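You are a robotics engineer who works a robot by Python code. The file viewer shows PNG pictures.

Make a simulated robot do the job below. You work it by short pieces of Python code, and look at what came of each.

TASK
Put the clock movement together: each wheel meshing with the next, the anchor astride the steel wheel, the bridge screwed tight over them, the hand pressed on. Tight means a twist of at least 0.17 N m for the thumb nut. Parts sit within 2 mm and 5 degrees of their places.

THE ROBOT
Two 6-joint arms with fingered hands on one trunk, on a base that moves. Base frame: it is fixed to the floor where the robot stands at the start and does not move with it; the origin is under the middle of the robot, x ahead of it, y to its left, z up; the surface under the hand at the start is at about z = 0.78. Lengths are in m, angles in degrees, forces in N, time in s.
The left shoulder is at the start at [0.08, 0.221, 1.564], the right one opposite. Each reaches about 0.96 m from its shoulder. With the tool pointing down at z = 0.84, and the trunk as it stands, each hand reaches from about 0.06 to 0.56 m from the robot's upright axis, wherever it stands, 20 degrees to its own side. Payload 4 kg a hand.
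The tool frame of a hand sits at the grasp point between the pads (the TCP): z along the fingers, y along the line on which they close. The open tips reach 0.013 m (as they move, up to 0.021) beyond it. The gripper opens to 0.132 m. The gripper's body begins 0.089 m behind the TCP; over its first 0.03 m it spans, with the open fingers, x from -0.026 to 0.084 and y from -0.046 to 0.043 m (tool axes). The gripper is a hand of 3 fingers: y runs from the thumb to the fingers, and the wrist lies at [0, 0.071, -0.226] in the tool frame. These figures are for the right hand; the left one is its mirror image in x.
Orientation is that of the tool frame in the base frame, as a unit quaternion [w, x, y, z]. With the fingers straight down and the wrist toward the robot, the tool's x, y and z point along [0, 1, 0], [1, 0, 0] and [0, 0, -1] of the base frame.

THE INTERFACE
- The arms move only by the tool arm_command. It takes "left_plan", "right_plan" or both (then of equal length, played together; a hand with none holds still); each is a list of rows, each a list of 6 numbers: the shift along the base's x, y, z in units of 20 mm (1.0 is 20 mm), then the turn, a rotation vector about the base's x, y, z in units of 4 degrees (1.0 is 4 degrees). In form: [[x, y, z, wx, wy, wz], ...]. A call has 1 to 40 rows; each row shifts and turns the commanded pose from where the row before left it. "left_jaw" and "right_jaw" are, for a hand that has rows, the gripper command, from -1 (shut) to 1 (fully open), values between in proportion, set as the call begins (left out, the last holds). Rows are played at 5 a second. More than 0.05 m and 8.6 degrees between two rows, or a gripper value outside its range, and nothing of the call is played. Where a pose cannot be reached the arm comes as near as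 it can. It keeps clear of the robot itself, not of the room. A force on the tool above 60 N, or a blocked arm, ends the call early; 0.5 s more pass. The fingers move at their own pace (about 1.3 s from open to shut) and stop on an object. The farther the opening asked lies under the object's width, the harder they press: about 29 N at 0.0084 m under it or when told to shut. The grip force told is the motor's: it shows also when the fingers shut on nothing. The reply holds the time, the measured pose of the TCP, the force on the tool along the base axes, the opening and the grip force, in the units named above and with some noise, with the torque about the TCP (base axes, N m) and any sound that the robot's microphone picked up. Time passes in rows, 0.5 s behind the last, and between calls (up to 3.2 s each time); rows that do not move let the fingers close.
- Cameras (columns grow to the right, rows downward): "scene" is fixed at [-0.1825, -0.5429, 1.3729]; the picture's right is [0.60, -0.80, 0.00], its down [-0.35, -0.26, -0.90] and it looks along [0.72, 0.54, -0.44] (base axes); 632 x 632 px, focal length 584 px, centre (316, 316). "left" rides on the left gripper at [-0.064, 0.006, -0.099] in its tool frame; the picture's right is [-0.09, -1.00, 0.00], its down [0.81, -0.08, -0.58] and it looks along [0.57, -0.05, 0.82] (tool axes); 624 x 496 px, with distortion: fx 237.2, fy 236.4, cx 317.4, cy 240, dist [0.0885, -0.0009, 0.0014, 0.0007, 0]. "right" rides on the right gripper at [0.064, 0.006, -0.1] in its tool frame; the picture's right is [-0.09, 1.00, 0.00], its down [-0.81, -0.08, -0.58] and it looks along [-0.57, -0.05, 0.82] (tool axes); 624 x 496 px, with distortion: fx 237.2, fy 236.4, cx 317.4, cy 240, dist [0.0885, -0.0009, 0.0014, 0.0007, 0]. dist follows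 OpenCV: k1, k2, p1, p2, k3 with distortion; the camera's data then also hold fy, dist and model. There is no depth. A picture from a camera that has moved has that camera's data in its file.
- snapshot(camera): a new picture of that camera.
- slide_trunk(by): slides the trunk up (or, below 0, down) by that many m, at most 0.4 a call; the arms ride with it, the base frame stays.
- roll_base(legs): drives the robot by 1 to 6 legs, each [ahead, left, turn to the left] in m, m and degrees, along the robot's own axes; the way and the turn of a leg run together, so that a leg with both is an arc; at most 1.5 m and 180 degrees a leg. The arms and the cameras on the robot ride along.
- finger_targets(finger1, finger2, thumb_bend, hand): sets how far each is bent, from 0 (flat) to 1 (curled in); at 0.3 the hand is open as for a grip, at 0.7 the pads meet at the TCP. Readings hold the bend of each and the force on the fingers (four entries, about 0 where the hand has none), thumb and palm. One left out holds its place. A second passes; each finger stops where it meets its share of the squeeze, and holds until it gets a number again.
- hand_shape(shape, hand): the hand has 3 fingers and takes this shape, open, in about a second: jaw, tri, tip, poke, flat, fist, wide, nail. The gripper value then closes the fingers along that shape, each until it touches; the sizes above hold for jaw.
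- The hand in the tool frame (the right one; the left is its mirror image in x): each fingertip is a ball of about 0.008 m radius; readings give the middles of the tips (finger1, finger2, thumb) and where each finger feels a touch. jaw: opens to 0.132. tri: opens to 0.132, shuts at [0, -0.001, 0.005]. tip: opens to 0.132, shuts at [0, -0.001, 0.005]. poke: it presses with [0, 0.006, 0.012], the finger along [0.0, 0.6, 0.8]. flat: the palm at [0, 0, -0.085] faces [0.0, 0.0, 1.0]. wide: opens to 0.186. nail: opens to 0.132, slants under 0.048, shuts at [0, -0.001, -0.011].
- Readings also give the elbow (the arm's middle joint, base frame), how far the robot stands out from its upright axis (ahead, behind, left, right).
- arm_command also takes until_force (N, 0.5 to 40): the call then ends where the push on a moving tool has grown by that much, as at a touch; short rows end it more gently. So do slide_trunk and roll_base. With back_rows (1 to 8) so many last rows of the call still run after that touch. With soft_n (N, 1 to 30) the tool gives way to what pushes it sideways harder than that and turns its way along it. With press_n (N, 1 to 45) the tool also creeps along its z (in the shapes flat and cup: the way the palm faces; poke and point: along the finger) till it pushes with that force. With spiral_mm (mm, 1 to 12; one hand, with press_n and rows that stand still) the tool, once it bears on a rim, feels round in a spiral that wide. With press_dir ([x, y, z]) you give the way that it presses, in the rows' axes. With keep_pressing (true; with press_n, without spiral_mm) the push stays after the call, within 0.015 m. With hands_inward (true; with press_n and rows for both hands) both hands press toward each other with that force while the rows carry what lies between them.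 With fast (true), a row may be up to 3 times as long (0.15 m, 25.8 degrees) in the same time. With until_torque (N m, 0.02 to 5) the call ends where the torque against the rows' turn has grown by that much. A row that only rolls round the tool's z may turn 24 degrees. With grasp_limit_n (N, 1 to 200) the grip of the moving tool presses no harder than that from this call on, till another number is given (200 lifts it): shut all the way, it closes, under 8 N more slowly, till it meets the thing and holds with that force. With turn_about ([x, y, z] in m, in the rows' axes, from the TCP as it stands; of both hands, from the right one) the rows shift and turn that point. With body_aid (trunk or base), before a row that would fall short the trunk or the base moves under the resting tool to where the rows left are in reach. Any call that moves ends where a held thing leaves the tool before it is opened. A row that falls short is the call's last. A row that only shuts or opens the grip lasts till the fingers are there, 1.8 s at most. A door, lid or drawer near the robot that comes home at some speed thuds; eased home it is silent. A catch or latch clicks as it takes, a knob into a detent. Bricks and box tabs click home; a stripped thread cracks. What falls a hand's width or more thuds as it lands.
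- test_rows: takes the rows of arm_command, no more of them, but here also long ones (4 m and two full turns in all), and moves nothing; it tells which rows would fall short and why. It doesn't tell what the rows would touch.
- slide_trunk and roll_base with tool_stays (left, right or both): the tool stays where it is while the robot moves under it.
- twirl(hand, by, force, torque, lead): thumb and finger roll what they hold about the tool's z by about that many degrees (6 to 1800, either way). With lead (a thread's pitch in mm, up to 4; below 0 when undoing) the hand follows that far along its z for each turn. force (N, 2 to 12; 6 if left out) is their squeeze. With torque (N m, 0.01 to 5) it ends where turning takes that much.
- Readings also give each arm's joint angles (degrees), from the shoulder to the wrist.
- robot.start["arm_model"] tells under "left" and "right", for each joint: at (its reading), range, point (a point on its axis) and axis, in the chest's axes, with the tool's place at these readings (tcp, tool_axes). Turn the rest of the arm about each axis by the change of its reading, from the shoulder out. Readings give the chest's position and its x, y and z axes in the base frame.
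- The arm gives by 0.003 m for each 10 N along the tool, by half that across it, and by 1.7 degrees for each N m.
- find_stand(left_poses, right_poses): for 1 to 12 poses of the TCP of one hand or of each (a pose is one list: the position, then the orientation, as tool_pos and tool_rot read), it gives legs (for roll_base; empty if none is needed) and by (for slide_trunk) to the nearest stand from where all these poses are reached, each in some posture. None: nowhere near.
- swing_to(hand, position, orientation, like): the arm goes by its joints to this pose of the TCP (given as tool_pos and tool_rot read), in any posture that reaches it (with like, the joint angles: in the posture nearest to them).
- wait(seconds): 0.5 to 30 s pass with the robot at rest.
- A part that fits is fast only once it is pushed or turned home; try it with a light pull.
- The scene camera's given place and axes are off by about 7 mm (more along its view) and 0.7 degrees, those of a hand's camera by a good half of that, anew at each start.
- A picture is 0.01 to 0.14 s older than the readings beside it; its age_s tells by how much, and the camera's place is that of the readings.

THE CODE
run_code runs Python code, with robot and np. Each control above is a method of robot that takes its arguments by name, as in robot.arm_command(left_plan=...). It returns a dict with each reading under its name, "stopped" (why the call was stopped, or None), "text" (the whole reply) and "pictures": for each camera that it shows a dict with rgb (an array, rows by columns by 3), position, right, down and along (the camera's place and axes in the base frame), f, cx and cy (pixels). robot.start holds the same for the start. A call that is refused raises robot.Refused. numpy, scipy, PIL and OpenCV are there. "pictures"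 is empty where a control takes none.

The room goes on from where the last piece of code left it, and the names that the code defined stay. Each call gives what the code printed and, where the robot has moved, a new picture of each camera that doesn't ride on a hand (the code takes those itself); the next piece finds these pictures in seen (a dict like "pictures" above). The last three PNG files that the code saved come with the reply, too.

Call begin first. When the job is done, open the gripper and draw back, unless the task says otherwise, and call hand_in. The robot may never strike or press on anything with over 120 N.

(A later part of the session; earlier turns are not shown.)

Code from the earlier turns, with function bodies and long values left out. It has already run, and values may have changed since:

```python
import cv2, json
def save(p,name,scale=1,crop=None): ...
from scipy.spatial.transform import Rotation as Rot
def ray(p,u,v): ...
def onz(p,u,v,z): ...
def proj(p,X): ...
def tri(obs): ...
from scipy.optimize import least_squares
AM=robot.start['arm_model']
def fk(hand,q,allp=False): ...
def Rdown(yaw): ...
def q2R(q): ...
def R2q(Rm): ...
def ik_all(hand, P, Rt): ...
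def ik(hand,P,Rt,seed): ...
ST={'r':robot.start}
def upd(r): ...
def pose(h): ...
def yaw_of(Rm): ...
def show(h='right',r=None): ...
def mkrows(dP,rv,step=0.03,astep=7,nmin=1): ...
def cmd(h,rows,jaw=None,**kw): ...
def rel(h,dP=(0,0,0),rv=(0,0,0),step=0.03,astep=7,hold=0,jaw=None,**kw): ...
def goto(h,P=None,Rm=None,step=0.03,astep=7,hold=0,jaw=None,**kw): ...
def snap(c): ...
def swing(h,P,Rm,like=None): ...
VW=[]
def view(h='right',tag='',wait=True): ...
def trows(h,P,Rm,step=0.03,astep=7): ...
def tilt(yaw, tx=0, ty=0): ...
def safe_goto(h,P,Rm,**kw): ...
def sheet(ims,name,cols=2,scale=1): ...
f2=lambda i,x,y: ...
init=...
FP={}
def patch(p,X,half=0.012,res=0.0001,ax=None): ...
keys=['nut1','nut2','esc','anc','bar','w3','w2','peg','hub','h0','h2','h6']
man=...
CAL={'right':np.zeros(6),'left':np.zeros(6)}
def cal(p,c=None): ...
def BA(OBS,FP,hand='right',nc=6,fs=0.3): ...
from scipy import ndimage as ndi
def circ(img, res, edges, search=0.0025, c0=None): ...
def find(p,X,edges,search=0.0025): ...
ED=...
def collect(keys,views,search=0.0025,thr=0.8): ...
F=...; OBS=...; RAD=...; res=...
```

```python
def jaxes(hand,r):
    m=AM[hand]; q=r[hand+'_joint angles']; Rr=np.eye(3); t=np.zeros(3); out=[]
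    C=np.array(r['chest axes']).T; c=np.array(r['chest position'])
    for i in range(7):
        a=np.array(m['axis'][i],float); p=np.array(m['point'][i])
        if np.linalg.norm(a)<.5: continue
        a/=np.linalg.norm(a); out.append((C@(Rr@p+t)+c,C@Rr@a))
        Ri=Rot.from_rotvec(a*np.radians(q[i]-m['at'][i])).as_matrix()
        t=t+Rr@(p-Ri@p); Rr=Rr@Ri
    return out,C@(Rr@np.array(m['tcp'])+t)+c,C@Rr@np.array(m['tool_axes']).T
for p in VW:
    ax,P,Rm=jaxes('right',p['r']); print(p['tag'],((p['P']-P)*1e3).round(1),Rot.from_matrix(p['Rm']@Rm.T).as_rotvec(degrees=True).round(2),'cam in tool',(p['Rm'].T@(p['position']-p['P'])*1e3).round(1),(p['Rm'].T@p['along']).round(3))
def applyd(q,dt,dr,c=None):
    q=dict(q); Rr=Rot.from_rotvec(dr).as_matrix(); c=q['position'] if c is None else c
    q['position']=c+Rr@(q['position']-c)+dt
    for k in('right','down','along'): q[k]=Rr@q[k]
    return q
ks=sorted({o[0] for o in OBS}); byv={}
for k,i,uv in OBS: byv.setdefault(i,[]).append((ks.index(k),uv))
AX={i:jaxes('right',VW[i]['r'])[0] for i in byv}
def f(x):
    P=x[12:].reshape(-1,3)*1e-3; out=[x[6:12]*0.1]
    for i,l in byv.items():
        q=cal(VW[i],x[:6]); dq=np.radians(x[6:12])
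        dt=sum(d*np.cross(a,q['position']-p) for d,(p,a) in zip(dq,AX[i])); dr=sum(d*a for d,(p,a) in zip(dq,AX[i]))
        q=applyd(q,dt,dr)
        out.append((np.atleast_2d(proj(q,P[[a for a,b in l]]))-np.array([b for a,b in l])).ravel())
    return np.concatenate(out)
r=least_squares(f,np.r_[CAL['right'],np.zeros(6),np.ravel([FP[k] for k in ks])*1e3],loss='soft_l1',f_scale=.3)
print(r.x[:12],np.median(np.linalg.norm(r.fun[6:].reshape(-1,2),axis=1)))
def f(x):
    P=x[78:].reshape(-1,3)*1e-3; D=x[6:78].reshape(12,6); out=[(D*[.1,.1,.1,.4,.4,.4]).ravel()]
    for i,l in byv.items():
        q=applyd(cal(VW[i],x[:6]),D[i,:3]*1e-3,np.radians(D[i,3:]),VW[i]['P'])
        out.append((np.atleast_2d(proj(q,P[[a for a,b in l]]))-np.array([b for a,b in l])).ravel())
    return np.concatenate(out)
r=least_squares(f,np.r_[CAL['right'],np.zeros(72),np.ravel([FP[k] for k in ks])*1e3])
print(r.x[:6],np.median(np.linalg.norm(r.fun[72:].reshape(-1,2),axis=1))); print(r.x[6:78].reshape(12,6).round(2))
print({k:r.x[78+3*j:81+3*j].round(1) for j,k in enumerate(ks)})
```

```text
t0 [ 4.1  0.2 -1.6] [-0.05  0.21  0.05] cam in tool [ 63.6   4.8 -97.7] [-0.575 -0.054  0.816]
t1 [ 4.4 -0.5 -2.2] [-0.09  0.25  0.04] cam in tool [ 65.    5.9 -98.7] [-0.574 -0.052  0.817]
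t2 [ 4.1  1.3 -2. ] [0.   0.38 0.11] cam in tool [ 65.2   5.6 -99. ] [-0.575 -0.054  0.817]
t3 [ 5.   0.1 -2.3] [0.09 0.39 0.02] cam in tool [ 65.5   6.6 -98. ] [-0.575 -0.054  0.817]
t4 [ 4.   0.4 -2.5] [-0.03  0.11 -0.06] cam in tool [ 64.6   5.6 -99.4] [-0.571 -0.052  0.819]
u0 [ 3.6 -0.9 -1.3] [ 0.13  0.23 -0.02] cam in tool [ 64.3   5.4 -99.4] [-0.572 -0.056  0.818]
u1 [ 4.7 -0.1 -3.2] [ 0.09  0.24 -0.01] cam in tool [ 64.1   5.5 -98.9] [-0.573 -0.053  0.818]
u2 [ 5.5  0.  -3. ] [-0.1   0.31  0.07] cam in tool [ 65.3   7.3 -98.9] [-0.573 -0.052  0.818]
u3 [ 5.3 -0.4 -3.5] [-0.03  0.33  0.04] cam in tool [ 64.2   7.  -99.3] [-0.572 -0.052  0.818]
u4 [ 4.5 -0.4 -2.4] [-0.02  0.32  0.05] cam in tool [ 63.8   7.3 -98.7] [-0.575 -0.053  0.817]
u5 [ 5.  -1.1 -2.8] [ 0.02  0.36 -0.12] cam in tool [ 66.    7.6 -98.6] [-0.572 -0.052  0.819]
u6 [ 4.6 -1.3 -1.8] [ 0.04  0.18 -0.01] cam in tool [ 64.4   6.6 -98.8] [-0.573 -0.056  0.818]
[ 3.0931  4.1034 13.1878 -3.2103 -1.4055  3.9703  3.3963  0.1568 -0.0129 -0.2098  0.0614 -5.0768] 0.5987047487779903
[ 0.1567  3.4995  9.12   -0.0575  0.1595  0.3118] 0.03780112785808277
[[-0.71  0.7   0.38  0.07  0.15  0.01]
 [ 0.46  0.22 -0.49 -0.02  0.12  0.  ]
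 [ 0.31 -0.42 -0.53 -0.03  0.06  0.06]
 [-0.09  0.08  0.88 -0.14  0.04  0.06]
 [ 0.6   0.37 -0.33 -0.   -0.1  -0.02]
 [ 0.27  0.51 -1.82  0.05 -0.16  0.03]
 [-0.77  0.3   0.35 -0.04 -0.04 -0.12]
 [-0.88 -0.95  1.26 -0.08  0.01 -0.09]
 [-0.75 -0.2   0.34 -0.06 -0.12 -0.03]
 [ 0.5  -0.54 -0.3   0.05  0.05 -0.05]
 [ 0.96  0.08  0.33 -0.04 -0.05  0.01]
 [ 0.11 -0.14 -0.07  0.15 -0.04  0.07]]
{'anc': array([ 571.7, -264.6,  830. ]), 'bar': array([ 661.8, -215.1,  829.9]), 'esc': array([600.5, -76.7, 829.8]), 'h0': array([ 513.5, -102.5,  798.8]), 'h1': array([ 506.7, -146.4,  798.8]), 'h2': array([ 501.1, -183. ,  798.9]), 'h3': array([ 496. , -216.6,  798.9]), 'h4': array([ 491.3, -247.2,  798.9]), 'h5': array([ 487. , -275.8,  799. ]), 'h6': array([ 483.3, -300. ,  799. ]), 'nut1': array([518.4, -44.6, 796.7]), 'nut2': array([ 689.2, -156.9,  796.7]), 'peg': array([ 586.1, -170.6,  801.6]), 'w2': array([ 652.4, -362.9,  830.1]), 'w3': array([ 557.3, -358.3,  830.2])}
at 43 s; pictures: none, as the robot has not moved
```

```python
for i in range(6):
    r=upd(robot.wait(seconds=0.5 if i<4 else 2)); p=snap('right'); p['hand']='right'; P,Rm=pose('right')
    o=find(p,FP['esc'],ED['esc']); o2=find(p,FP['peg'],ED['peg'])
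    print(r['time'],P,r['right_tool_rot'],p['position'],p['along'],(Rm.T@(p['position']-P)*1e3).round(1),o[0].round(2),o2[0].round(2),r['right_joint angles'],r['chest position'])
D=rr=None
# use tool reading instead of camera reading
def fromtool(p):
    q=dict(p); q['position']=p['P']+p['Rm']@np.array([0.0647,0.0063,-0.0988]); return q
keep=list(VW)
VW[:]=[fromtool(p) for p in keep]
BA(OBS,FP)
VW[:]=keep
```

```text
43.4 [ 0.6186 -0.0604  0.8898] [0.013, 0.085, 0.988, 0.13] [ 0.5516 -0.0682  0.9867] [ 0.5939  0.0568 -0.8024] [ 64.3   6.6 -98.8] [257.1  161.22] [ 93.71 174.66] [0.9, 26.1, 0.0, 81.0, -27.2, -108.8, -89.5] [0.0031, 0.1764, 1.3862]
43.9 [ 0.6186 -0.0604  0.8899] [0.013, 0.085, 0.988, 0.13] [ 0.5516 -0.0681  0.9867] [ 0.594   0.0567 -0.8024] [ 64.3   6.7 -98.7] [257.08 161.19] [ 93.71 174.63] [0.9, 26.1, 0.0, 81.0, -27.2, -108.8, -89.5] [0.0031, 0.1764, 1.3862]
44.5 [ 0.6186 -0.0604  0.8899] [0.013, 0.085, 0.988, 0.13] [ 0.5516 -0.0681  0.9867] [ 0.594   0.0568 -0.8024] [ 64.3   6.7 -98.7] [257.09 161.2 ] [ 93.7  174.63] [0.9, 26.1, 0.0, 81.0, -27.2, -108.8, -89.5] [0.0031, 0.1764, 1.3862]
45.0 [ 0.6187 -0.0604  0.8899] [0.013, 0.085, 0.988, 0.13] [ 0.5516 -0.0681  0.9867] [ 0.594   0.0568 -0.8024] [ 64.4   6.7 -98.7] [257.1  161.18] [ 93.67 174.66] [0.9, 26.1, 0.0, 81.0, -27.2, -108.8, -89.5] [0.0031, 0.1764, 1.3862]
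47.0 [ 0.6187 -0.0604  0.8899] [0.013, 0.085, 0.988, 0.13] [ 0.5516 -0.0681  0.9867] [ 0.594   0.0567 -0.8024] [ 64.4   6.7 -98.7] [257.09 161.18] [ 93.68 174.65] [0.9, 26.1, 0.0, 81.0, -27.2, -108.8, -89.5] [0.0031, 0.1764, 1.3862]
49.0 [ 0.6186 -0.0604  0.8899] [0.013, 0.085, 0.988, 0.13] [ 0.5516 -0.0681  0.9867] [ 0.594   0.0568 -0.8024] [ 64.3   6.7 -98.7] [257.08 161.18] [ 93.67 174.65] [0.9, 26.1, 0.0, 81.0, -27.2, -108.8, -89.5] [0.0031, 0.1764, 1.3862]
cal [-0.3961  5.5539  8.8427  0.0837  0.3734  0.2607] sd [0.4114 0.6238 0.2592 0.1333 0.0793 0.056 ] med px 0.6698731953619563 n 92
at 49 s; pictures: scene
```

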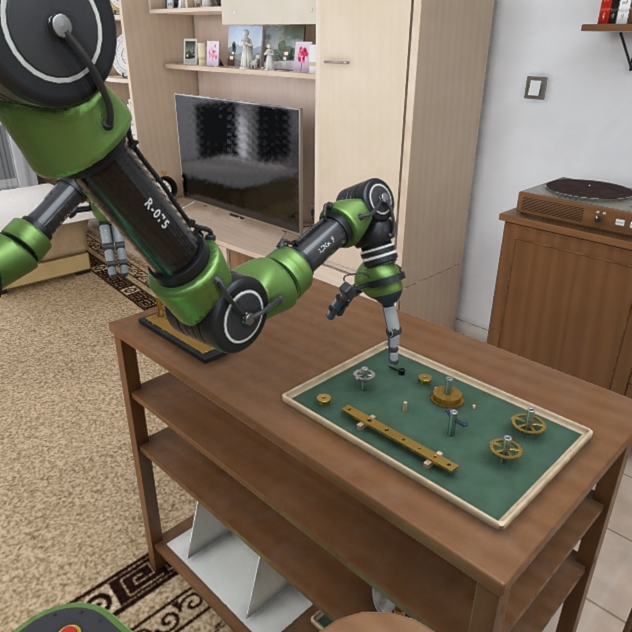

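```python
CAL['right']=np.array([0.1567,3.4995,9.12,-0.0575,0.1595,0.3118])
FP.update({k:r_*1e-3 for k,r_ in {'anc':np.array([571.7,-264.6,830.]),'bar':np.array([661.8,-215.1,829.9]),'esc':np.array([600.5,-76.7,829.8]),'h0':np.array([513.5,-102.5,798.8]),'h1':np.array([506.7,-146.4,798.8]),'h2':np.array([501.1,-183.,798.9]),'h3':np.array([496.,-216.6,798.9]),'h4':np.array([491.3,-247.2,798.9]),'h5':np.array([487.,-275.8,799.]),'h6':np.array([483.3,-300.,799.]),'nut1':np.array([518.4,-44.6,796.7]),'nut2':np.array([689.2,-156.9,796.7]),'peg':np.array([586.1,-170.6,801.6]),'w2':np.array([652.4,-362.9,830.1]),'w3':np.array([557.3,-358.3,830.2])}.items()})
print([round(np.linalg.norm(FP['h%d'%i]-FP['h%d'%(i+1)])*1e3,2) for i in range(6)])
def tochest(P,Rm):
    r=ST['r']; C=np.array(r['chest axes']).T; U,_,Vt=np.linalg.svd(C); C=U@Vt
    return C.T@(np.array(P)-np.array(r['chest position'])),C.T@Rm
def obs_pose(cam,az,pitch,roll=0):
    # left hand, tool z heading az (deg), pitched down by pitch, camera on top
    z=np.array([np.cos(np.radians(az))*np.cos(np.radians(pitch)),np.sin(np.radians(az))*np.cos(np.radians(pitch)),-np.sin(np.radians(pitch))])
    y=np.cross(z,[0,0,-1.]); y/=np.linalg.norm(y); x=np.cross(y,z)
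    Rm=np.stack([x,y,z],1)@Rot.from_euler('z',roll,degrees=True).as_matrix()
    return np.array(cam)-Rm@np.array([-0.064,0.006,-0.099]),Rm
for az in (-20,-40,-60):
  for pitch in (0,25):
    cam=np.array([0.55,0.36,0.88])-0.2*np.array([np.cos(np.radians(az)),np.sin(np.radians(az)),0])
    P,Rm=obs_pose(cam,az,pitch)
    sols=ik_all('left',*tochest(P,Rm))
    print(az,pitch,'tcp',P,'wrist',P+Rm@[0,0.071,-0.226],[np.round(s) for s in sols])
    for s in sols[:1]:
        q=np.insert(s,2,0); print('   elbow',fk('left',q,True)[2][3]+ST['r']['chest position'])
```

```text
[np.float64(44.42), np.float64(37.03), np.float64(33.98), np.float64(30.96), np.float64(28.92), np.float64(24.48)]
-20 0 tcp [0.453  0.3889 0.816 ] wrist [0.265  0.5329 0.816 ] [array([ 34., -14.,  74.,  89., -94., -29.]), array([ 34., -14.,  74., -91.,  94., 151.])]
   elbow [0.0353 0.3683 1.0131]
-20 25 tcp [0.4189 0.4013 0.7802] wrist [0.2507 0.5381 0.8757] [array([ 37., -20.,  90.,  69., -93.,  -5.])]
   elbow [0.0059 0.342  1.0205]
-40 0 tcp [0.4688 0.4203 0.816 ] wrist [0.3413 0.62   0.816 ] []
-40 25 tcp [0.4409 0.4437 0.7802] wrist [0.3297 0.6297 0.8757] [array([  42.,   -2.,   74.,   60., -115.,  -14.]), array([  42.,   -2.,   74., -120.,  115.,  166.])]
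   elbow [0.0961 0.4131 1.0105]
-60 0 tcp [0.4943 0.4445 0.816 ] wrist [0.4428 0.6757 0.816 ] []
-60 25 tcp [0.4761 0.4759 0.7802] wrist [0.4352 0.6888 0.8757] []
at 49 s; pictures: none, as the robot has not moved
```

```python
for roll in (90,-90,45,-45):
  for vaz,az in ((-20,-30),(-35,-45)):
    cam=np.array([0.55,0.36,0.88])-0.19*np.array([np.cos(np.radians(vaz)),np.sin(np.radians(vaz)),0])
    P,Rm=obs_pose(cam,az,0,roll)
    sols=ik_all('left',*tochest(P,Rm))
    print(roll,vaz,'y',Rm[:,1],'tcp',P,'wrist',P+Rm@[0,0.071,-0.226],[np.round(s) for s in sols])
    for s in sols[:1]:
        q=np.insert(s,2,0); print('   elbow',fk('left',q,True)[2][3]+ST['r']['chest position'])
```

```text
90 -20 y [0. 0. 1.] tcp [0.4892 0.4309 0.874 ] wrist [0.2935 0.5439 0.945 ] [array([ 33., -18., 101.,  49., -65., -77.]), array([  33.,  -18.,  101., -131.,   65.,  103.])]
   elbow [0.0131 0.3552 1.0175]
90 -35 y [0. 0. 1.] tcp [0.5096 0.4442 0.874 ] wrist [0.3498 0.604  0.945 ] [array([ 36.,  -6.,  90.,  51., -80., -88.]), array([  36.,   -6.,   90., -129.,   80.,   92.])]
   elbow [0.0794 0.398  1.0097]
-90 -20 y [ 0.  0. -1.] tcp [0.4252 0.3201 0.886 ] wrist [0.2295 0.4331 0.815 ] [array([ 10., -23.,  81., 151., -81.,  34.]), array([  10.,  -23.,   81.,  -29.,   81., -146.])]
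   elbow [-0.0336  0.3777  1.0267]
-90 -35 y [ 0.  0. -1.] tcp [0.4191 0.3537 0.886 ] wrist [0.2593 0.5135 0.815 ] [array([ 30., -16.,  75., 132., -99.,  58.]), array([  30.,  -16.,   75.,  -48.,   99., -122.])]
   elbow [0.0222 0.3643 1.0151]
45 -20 y [0.3536 0.6124 0.7071] tcp [0.4777 0.411  0.8305] wrist [0.3071 0.5675 0.8807] [array([ 35., -11.,  84.,  63., -88., -55.]), array([  35.,  -11.,   84., -117.,   88.,  125.])]
   elbow [0.05   0.3773 1.0112]
45 -35 y [0.5    0.5    0.7071] tcp [0.4934 0.428  0.8305] wrist [0.3691 0.6233 0.8807] [array([  37.,    2.,   71.,   58., -101.,  -63.]), array([  37.,    2.,   71., -122.,  101.,  117.])]
   elbow [0.1178 0.4268 1.0131]
-45 -20 y [ 0.3536  0.6124 -0.7071] tcp [0.4324 0.3326 0.839 ] wrist [0.2618 0.4891 0.7888] [array([  24.,  -14.,   69.,  116., -102.,    4.])]
   elbow [0.0284 0.3751 1.0134]
-45 -35 y [ 0.5     0.5    -0.7071] tcp [0.4294 0.364  0.839 ] wrist [0.3051 0.5593 0.7888] []
at 49 s; pictures: none, as the robot has not moved
```

```python
r=rel('left',[-0.06,0.08,0.03],jaw=-0.8); show('left')
P,Rm=obs_pose([0.32,0.48,0.98],-20,0,90)
print(P,ik_all('left',*tochest(P,Rm)))
swing('left',P,Rm,[30,-15,105,45,-60,-75]); show('left')
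P,Rm=obs_pose([0.33,0.46,0.89],-20,0,90)
safe_goto('left',P,Rm); p=view('left','l0'); show('left'); save(p,'a.png',2)
```

```text
left t 51.2 pos [0.4398 0.5775 0.9716] yaw -119.9 z [ 0.001  0.002 -1.   ] F [-0.2, 0.4, -0.8] M [0.01, -0.05, -0.02] gap 0.016 grip 3.4 q [19.8, 1.6, 0.0, 126.3, 156.1, 95.1, 31.3] stop: None
[0.4349 0.5063 0.974 ] [array([ 51.0673, -23.1714, 121.6052,  47.5328, -81.7258, -70.5841]), array([  51.0394,  -23.1821,  121.6191, -132.4756,   81.7047,  109.4342])]
Traceback (most recent call last):
  File "code18", line 5, in <module>
    swing('left',P,Rm,[30,-15,105,45,-60,-75]); show('left')
    ~~~~~^^^^^^^^^^^^^^^^^^^^^^^^^^^^^^^^^^^^^
  File "code6", line 8, in swing
    return upd(robot.swing_to(**a))
               ~~~~~~~~~~~~~~^^^^^
Refused: it found no way there; nothing moved
at 51 s; pictures: scene
```

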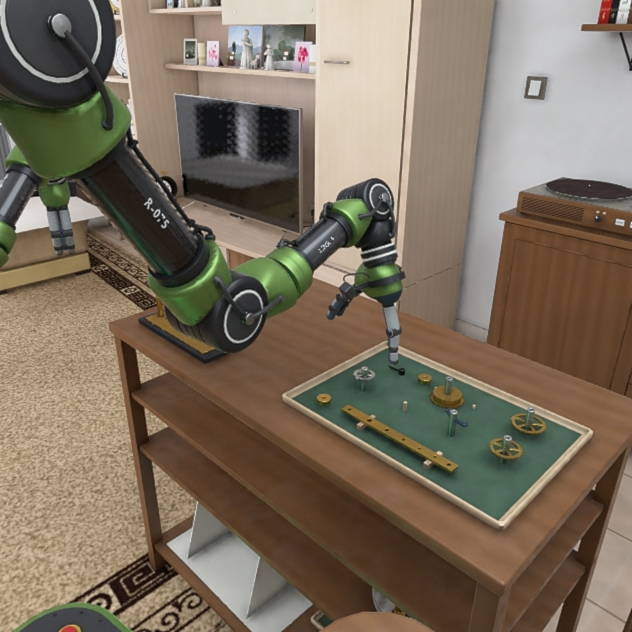

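```python
def fkb(h,q6):
    r=ST['r']; C=np.array(r['chest axes']).T; U,_,Vt=np.linalg.svd(C); C=U@Vt
    P,Rm=fk(h,np.insert(np.array(q6,float),2,0)); return C@P+np.array(r['chest position']),C@Rm
def q6(h): return np.delete(np.array(ST['r'][h+'_joint angles']),2)
path=[q6('left'),[25,0,115,140,45,10],[28,0,110,110,15,-20],[30,-3,108,80,-20,-45],[33,-8,108,55,-55,-70]]
for a,b in zip(path[:-1],path[1:]):
    for s in (0.5,1): print(fkb('left',np.array(a)*(1-s)+np.array(b)*s)[0])
```

```text
[0.4686 0.6703 0.9784]
[0.4961 0.7402 1.008 ]
[0.4903 0.7855 1.0778]
[0.5021 0.7876 1.149 ]
[0.5363 0.7368 1.1928]
[0.5768 0.6605 1.1864]
[0.594  0.5823 1.1303]
[0.5795 0.5139 1.0408]
at 51 s; pictures: none, as the robot has not moved
```

```python
for q in path[1:]:
    P,Rm=fkb('left',q)
    try: swing('left',P,Rm,q); show('left')
    except robot.Refused as e: print('refused',q,e); break
else:
    P,Rm=obs_pose([0.33,0.46,0.97],-20,0,90); safe_goto('left',P,Rm); show('left')
    P,Rm=obs_pose([0.33,0.46,0.89],-20,0,90)
    safe_goto('left',P,Rm); p=view('left','l0'); show('left'); save(p,'a.png',2)
```

```text
left t 53.0 pos [0.4969 0.741  1.0087] yaw -151.8 z [ 0.162  0.693 -0.703] F [0.9, -0.2, -0.1] M [-0.01, -0.03, -0.01] gap 0.0132 grip 0.0 q [25.5, -0.5, 0.0, 115.7, 140.7, 44.9, 9.5] stop: None
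left t 54.5 pos [0.503  0.7865 1.1498] yaw 171.1 z [0.119 0.98  0.159] F [-0.4, 0.7, 0.3] M [-0.01, -0.01, 0.02] gap 0.0132 grip 0.1 q [28.4, -0.5, 0.0, 110.7, 110.5, 14.9, -20.4] stop: None
left t 56.6 pos [0.5769 0.6607 1.1872] yaw 163.1 z [0.585 0.422 0.692] F [0.3, 0.2, 0.0] M [0.01, 0.03, -0.01] gap 0.0132 grip 0.0 q [30.7, -3.6, 0.0, 109.0, 79.6, -20.9, -44.4] stop: None
left t 58.2 pos [0.5789 0.5143 1.0403] yaw -168.0 z [ 0.896 -0.324  0.305] F [-0.6, -0.9, 0.7] M [0.0, 0.01, 0.01] gap 0.0132 grip 0.2 q [33.5, -8.8, 0.0, 108.8, 55.2, -55.1, -70.2] stop: None
NOT [0.4449 0.4863 0.964 ] left hand would fall short: row 6 (row 6: the arm would meet the robot's body; short by 0.017 m and 2.0 degrees; the last pose is in reach with the trunk moved by -0.1 m; with body_aid the robot looks
left t 58.2 pos [0.5789 0.5143 1.0403] yaw -168.0 z [ 0.896 -0.324  0.305] F [-0.6, -0.9, 0.7] M [0.0, 0.01, 0.01] gap 0.0132 grip 0.2 q [33.5, -8.8, 0.0, 108.8, 55.2, -55.1, -70.2] stop: None
NOT [0.4449 0.4863 0.884 ] left hand would fall short: row 7 (row 7: the arm would meet the robot's body; short by 0.004 m and 0.0 degrees; the last pose is in reach with the trunk moved by 0.05 m; with body_aid the robot looks
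left t 58.7 pos [0.5789 0.5145 1.0406] yaw -168.1 z [ 0.896 -0.322  0.305] F [0.9, -0.3, 0.1] M [0.03, -0.01, -0.02] gap 0.0132 grip 0.1 q [33.5, -8.7, 0.0, 108.8, 55.1, -55.2, -70.2] stop: None
at 59 s; pictures: scene, a.png
```

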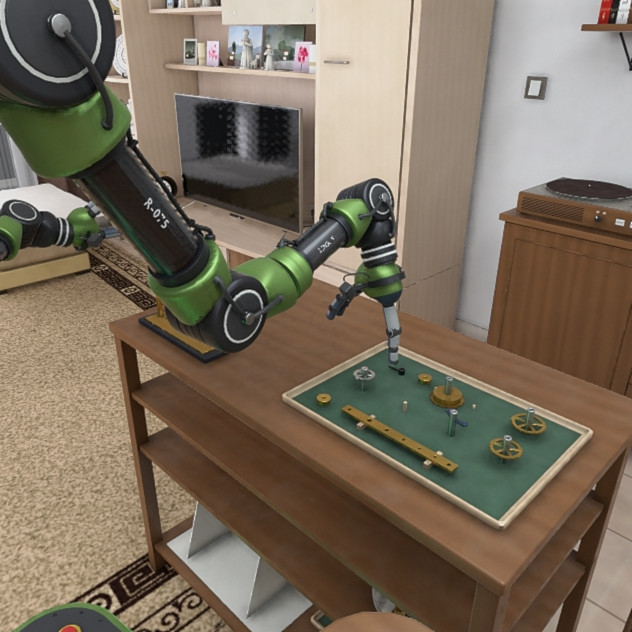

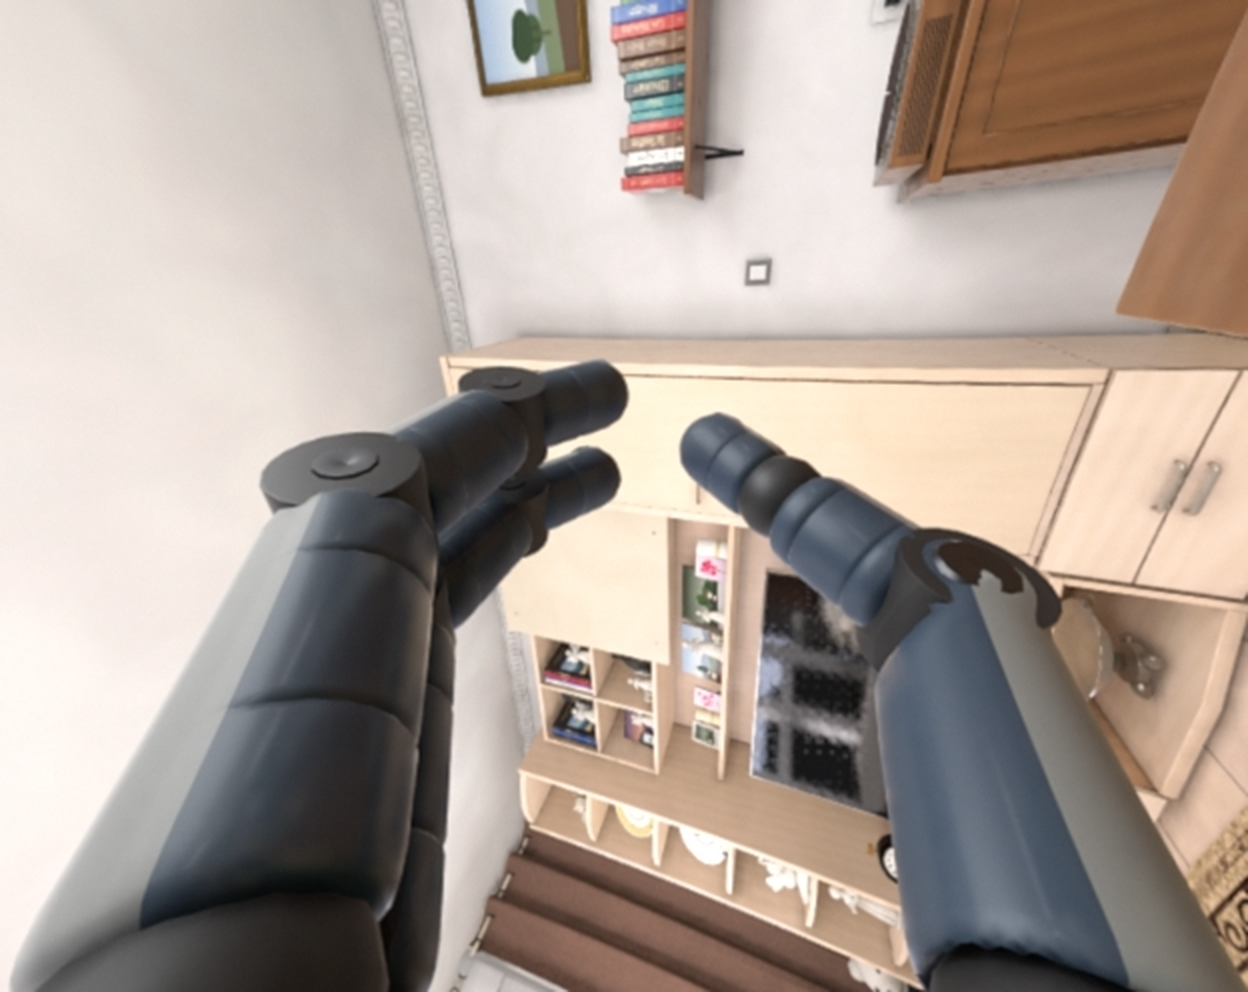

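```python
P,Rm=obs_pose([0.365,0.49,0.96],-33,0,90); print(P)
if safe_goto('left',P,Rm):
    show('left'); p1=view('left','l1')
    P,Rm=obs_pose([0.365,0.485,0.89],-33,0,90)
    safe_goto('left',P,Rm); p=view('left','l2'); show('left'); save(np.rot90(p['rgb'],-1),'a.png',2); print(ST['r']['left_elbow'])
```

```text
[0.4829 0.4898 0.954 ]
left t 60.3 pos [0.4835 0.4902 0.954 ] yaw 163.4 z [ 0.836 -0.548  0.004] F [0.0, 0.9, 0.5] M [0.0, 0.03, 0.0] gap 0.0132 grip 0.0 q [44.9, -12.7, 0.0, 110.0, 49.6, -85.8, -76.3] stop: None
left t 62.4 pos [0.4836 0.4831 0.8847] yaw 163.4 z [ 0.836 -0.548  0.004] F [0.0, -0.7, 1.1] M [0.05, 0.04, 0.0] gap 0.0132 grip 0.0 q [43.9, -12.5, 0.0, 98.1, 50.8, -77.7, -84.9] stop: None
[0.0473, 0.3872, 1.0103]
at 62 s; pictures: scene, a.png
```

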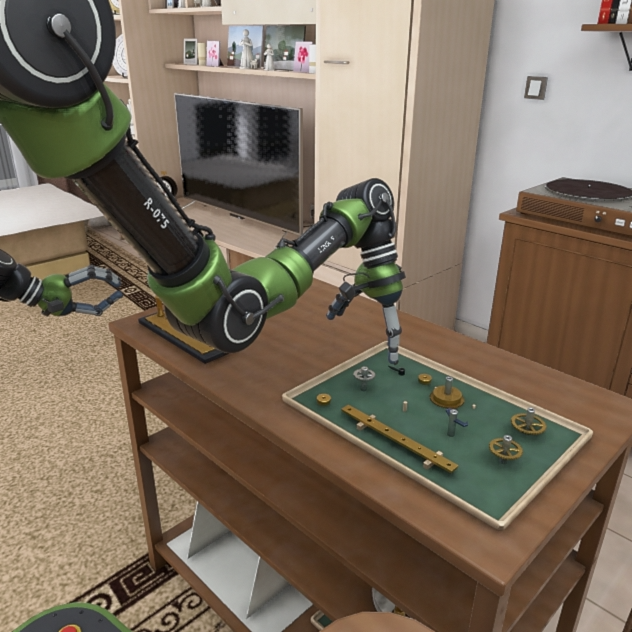

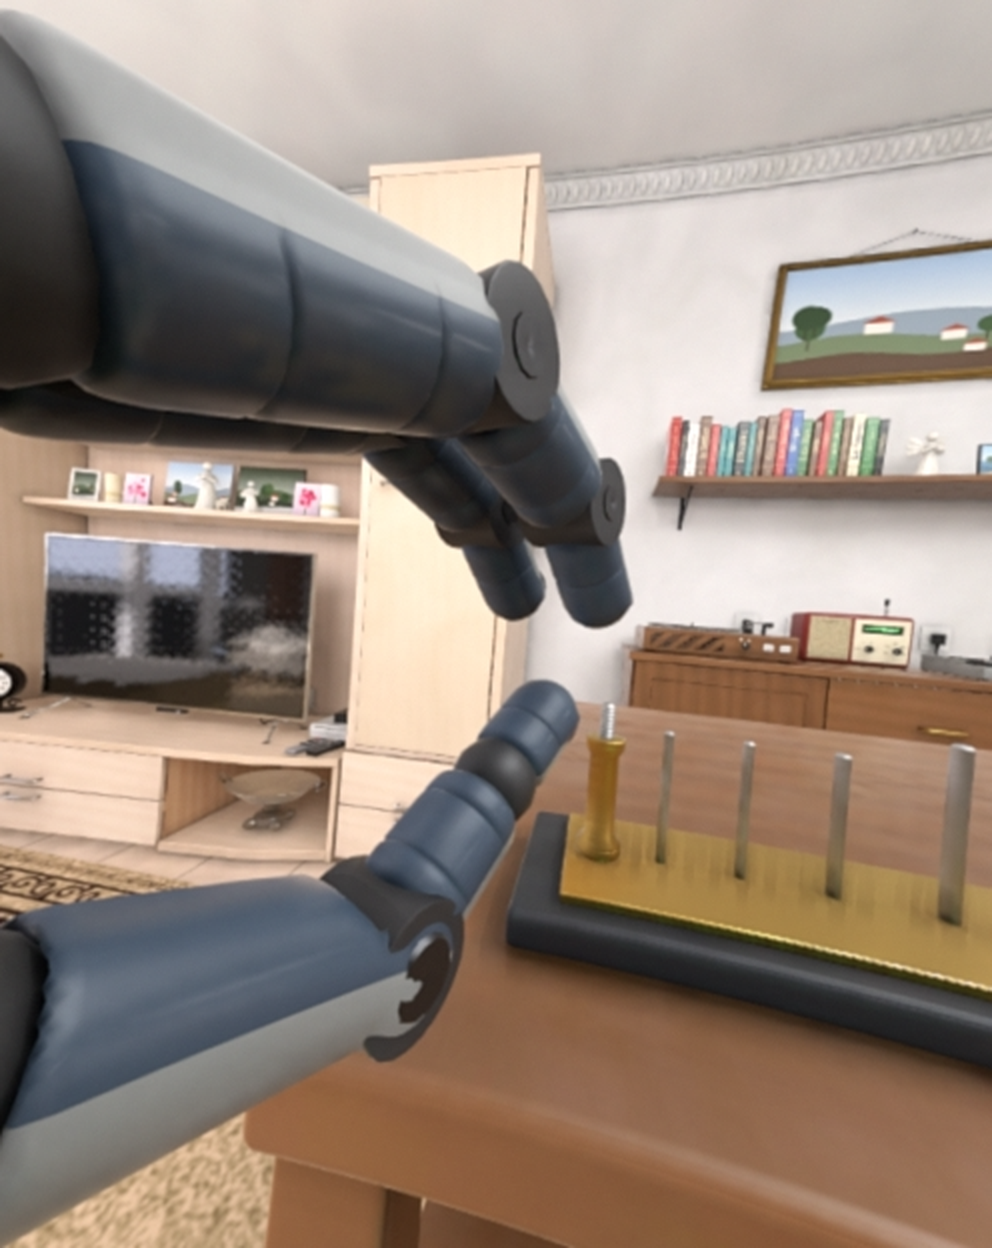

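```python
P,Rm=obs_pose([0.37,0.475,0.885],-48,0,90)
safe_goto('left',P,Rm); p=view('left','l3'); show('left'); save(np.rot90(p['rgb'],-1),'a.png',2)
safe_goto('right',[0.60,0.05,0.93],Rdown(125)); show()
n0=len(VW)
for i,(P,Rm) in enumerate((([0.56,0.22,0.93],tilt(150)),([0.54,0.27,0.91],tilt(171)),([0.60,0.32,0.92],tilt(185)),([0.59,0.36,0.93],tilt(171,0,15)),([0.57,0.30,0.92],tilt(135,15,0)))):
    if safe_goto('right',P,Rm): p=view(tag='p%d'%i); show()
print(n0,len(VW)); sheet(VW[n0:],'b.png')
```

```text
left t 64.0 pos [0.4829 0.4454 0.8782] yaw -42.4 z [ 0.67  -0.742 -0.006] F [-0.3, 1.2, -0.6] M [0.0, 0.02, 0.0] gap 0.0132 grip 0.2 q [39.9, -7.7, 0.0, 93.1, 50.5, -85.8, -91.7] stop: None
right t 65.8 pos [0.5994 0.0495 0.9293] yaw 124.9 z [-0.004 -0.001 -1.   ] F [0.3, -0.5, 0.2] M [0.02, 0.03, 0.01] gap 0.1321 grip 0.0 q [-17.3, 21.6, 0.0, 92.8, -39.1, -98.1, -119.2] stop: None
right t 68.3 pos [0.5606 0.2211 0.9305] yaw 149.7 z [ 0.001 -0.002 -1.   ] F [0.6, -0.3, 0.4] M [0.0, 0.0, 0.02] gap 0.1321 grip 0.1 q [-35.5, 23.2, 0.0, 89.9, -36.8, -93.4, -123.4] stop: None
right t 70.1 pos [0.539  0.2699 0.9105] yaw 171.2 z [-0.003  0.003 -1.   ] F [-0.1, -0.8, 0.4] M [-0.02, 0.0, 0.02] gap 0.1321 grip 0.0 q [-39.5, 21.0, 0.0, 89.9, -29.3, -83.0, -135.7] stop: None
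right t 72.4 pos [0.6018 0.3189 0.9196] yaw -175.1 z [ 0.004  0.004 -1.   ] F [-0.3, 0.2, 0.5] M [0.02, -0.01, 0.04] gap 0.1321 grip 0.1 q [-38.2, 31.8, 0.0, 73.9, -22.3, -71.9, -146.5] stop: None
right t 74.0 pos [0.5892 0.3609 0.9301] yaw 171.1 z [-0.043 -0.258 -0.965] F [-0.1, 0.5, -0.2] M [0.01, -0.02, -0.02] gap 0.1321 grip 0.0 q [-46.4, 47.8, 0.0, 45.7, -41.0, -81.5, -128.7] stop: None
right t 76.4 pos [0.5695 0.3    0.9197] yaw 135.0 z [ 0.188 -0.179 -0.966] F [-0.7, 0.2, -0.1] M [-0.03, -0.02, -0.02] gap 0.1321 grip 0.0 q [-47.1, 33.9, 0.0, 65.9, -56.3, -97.2, -97.3] stop: None
16 21
at 76 s; pictures: scene, a.png, b.png
```

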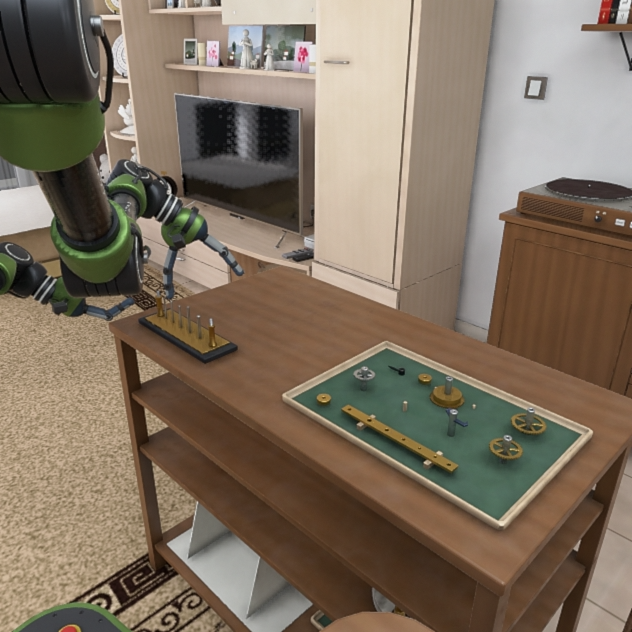

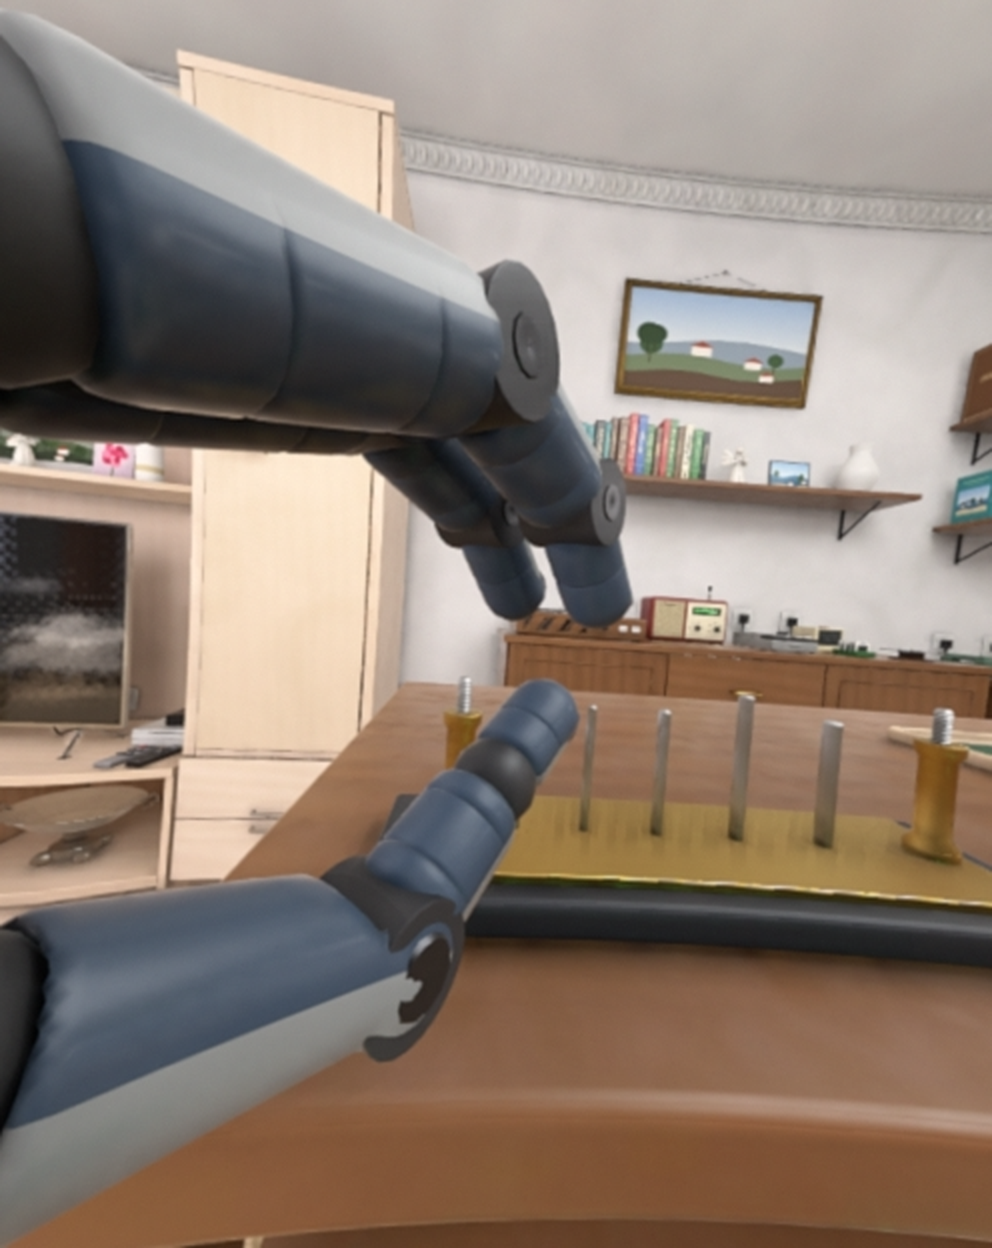

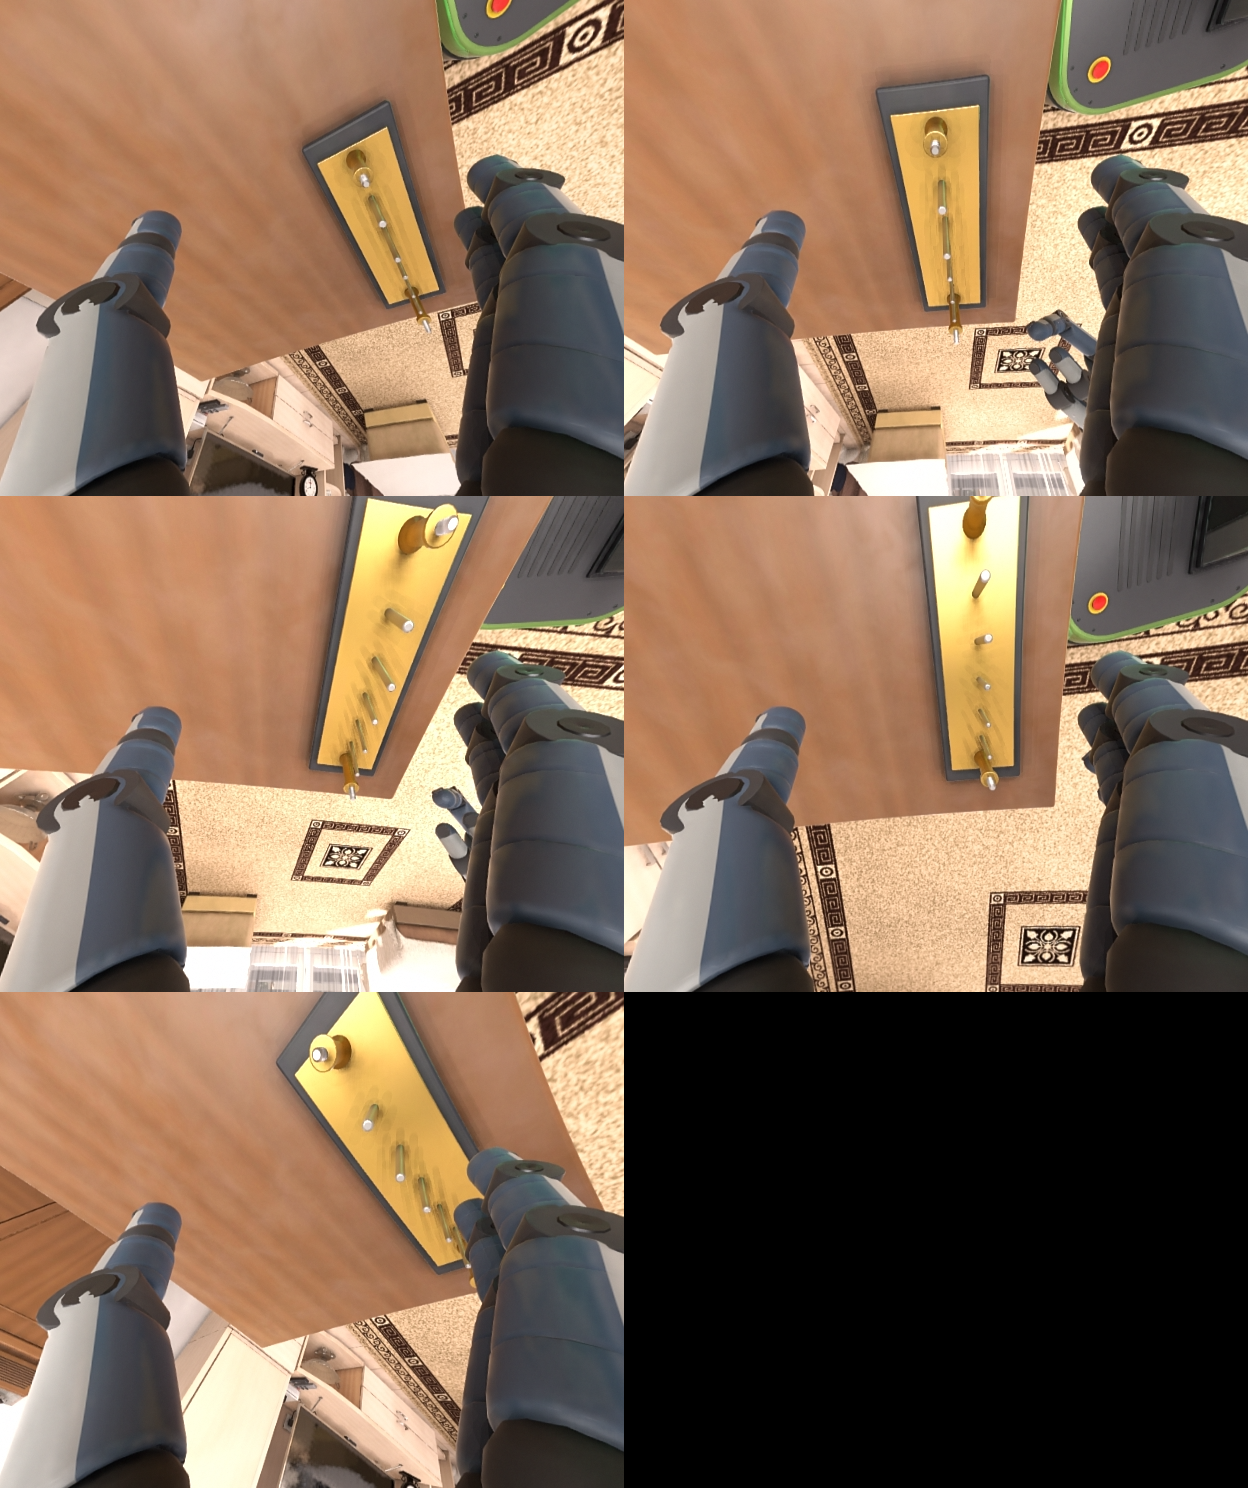

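```python
ini=dict(s0={16:(365,182),17:(311,150),18:(452,27),20:(318,63)},p1={16:(383,224),17:(318,210),18:(408,130),19:(361,80),20:(368,133)},p2={16:(398,260),17:(323,257),18:(391,191),19:(364,142),20:(400,185)},
p3={16:(405,279),17:(326,279),18:(375,225),19:(364,190),20:(427,218)},p4={18:(365,255),19:(364,228),20:(448,247)},s6={16:(427,329),17:(332,341),18:(353,299),19:(368,291)},
c00={16:(318,163),17:(267,115),18:(367,2),19:(305,14),20:(295,82)},c01={16:(387,127),17:(354,105),18:(471,19)},c10={16:(389,305),17:(303,305),18:(318,269),19:(329,273),20:(437,274)},c11={16:(441,285),17:(356,303),18:(368,276),19:(389,270)})
for k,d in ini.items():
    FP[k],e=tri([(cal(VW[i]),*uv) for i,uv in d.items()]); print(k,FP[k],e)
d=FP['s6']-FP['s0']; print(np.linalg.norm(d),np.degrees(np.arctan2(d[1],d[0])))
print(np.linalg.norm(FP['c00']-FP['c01']),np.linalg.norm(FP['c00']-FP['c10']))
save(VW[18],'a.png',5,(290,0,490,310)); save(np.rot90(VW[15]['rgb'],-1),'b.png',5,(200,320,496,490))
```

```text
s0 [0.5372 0.251  0.8561] [0.21, 0.59, 0.62, 0.3]
p1 [0.5439 0.2952 0.8491] [0.94, 0.86, 0.05, 0.34, 0.44]
p2 [0.5495 0.3316 0.8581] [0.76, 0.37, 0.37, 0.35, 1.01]
p3 [0.5545 0.3646 0.8505] [1.36, 0.75, 0.75, 0.59, 0.47]
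p4 [0.5592 0.3956 0.8485] [0.6, 0.1, 0.69]
s6 [0.5675 0.4491 0.8552] [0.32, 1.24, 1.91, 1.25]
c00 [0.5684 0.2337 0.7954] [1.13, 1.05, 0.19, 0.69, 0.61]
c01 [0.5023 0.2438 0.7972] [0.88, 1.2, 0.42]
c10 [0.6019 0.4532 0.8012] [0.89, 3.41, 2.18, 1.11, 0.81]
c11 [0.5348 0.4751 0.7891] [5.01, 2.47, 4.2, 2.42]
0.20039717863083242 81.30602476444793
0.06688089201248813 0.22209274258666512
at 76 s; pictures: a.png, b.png
```

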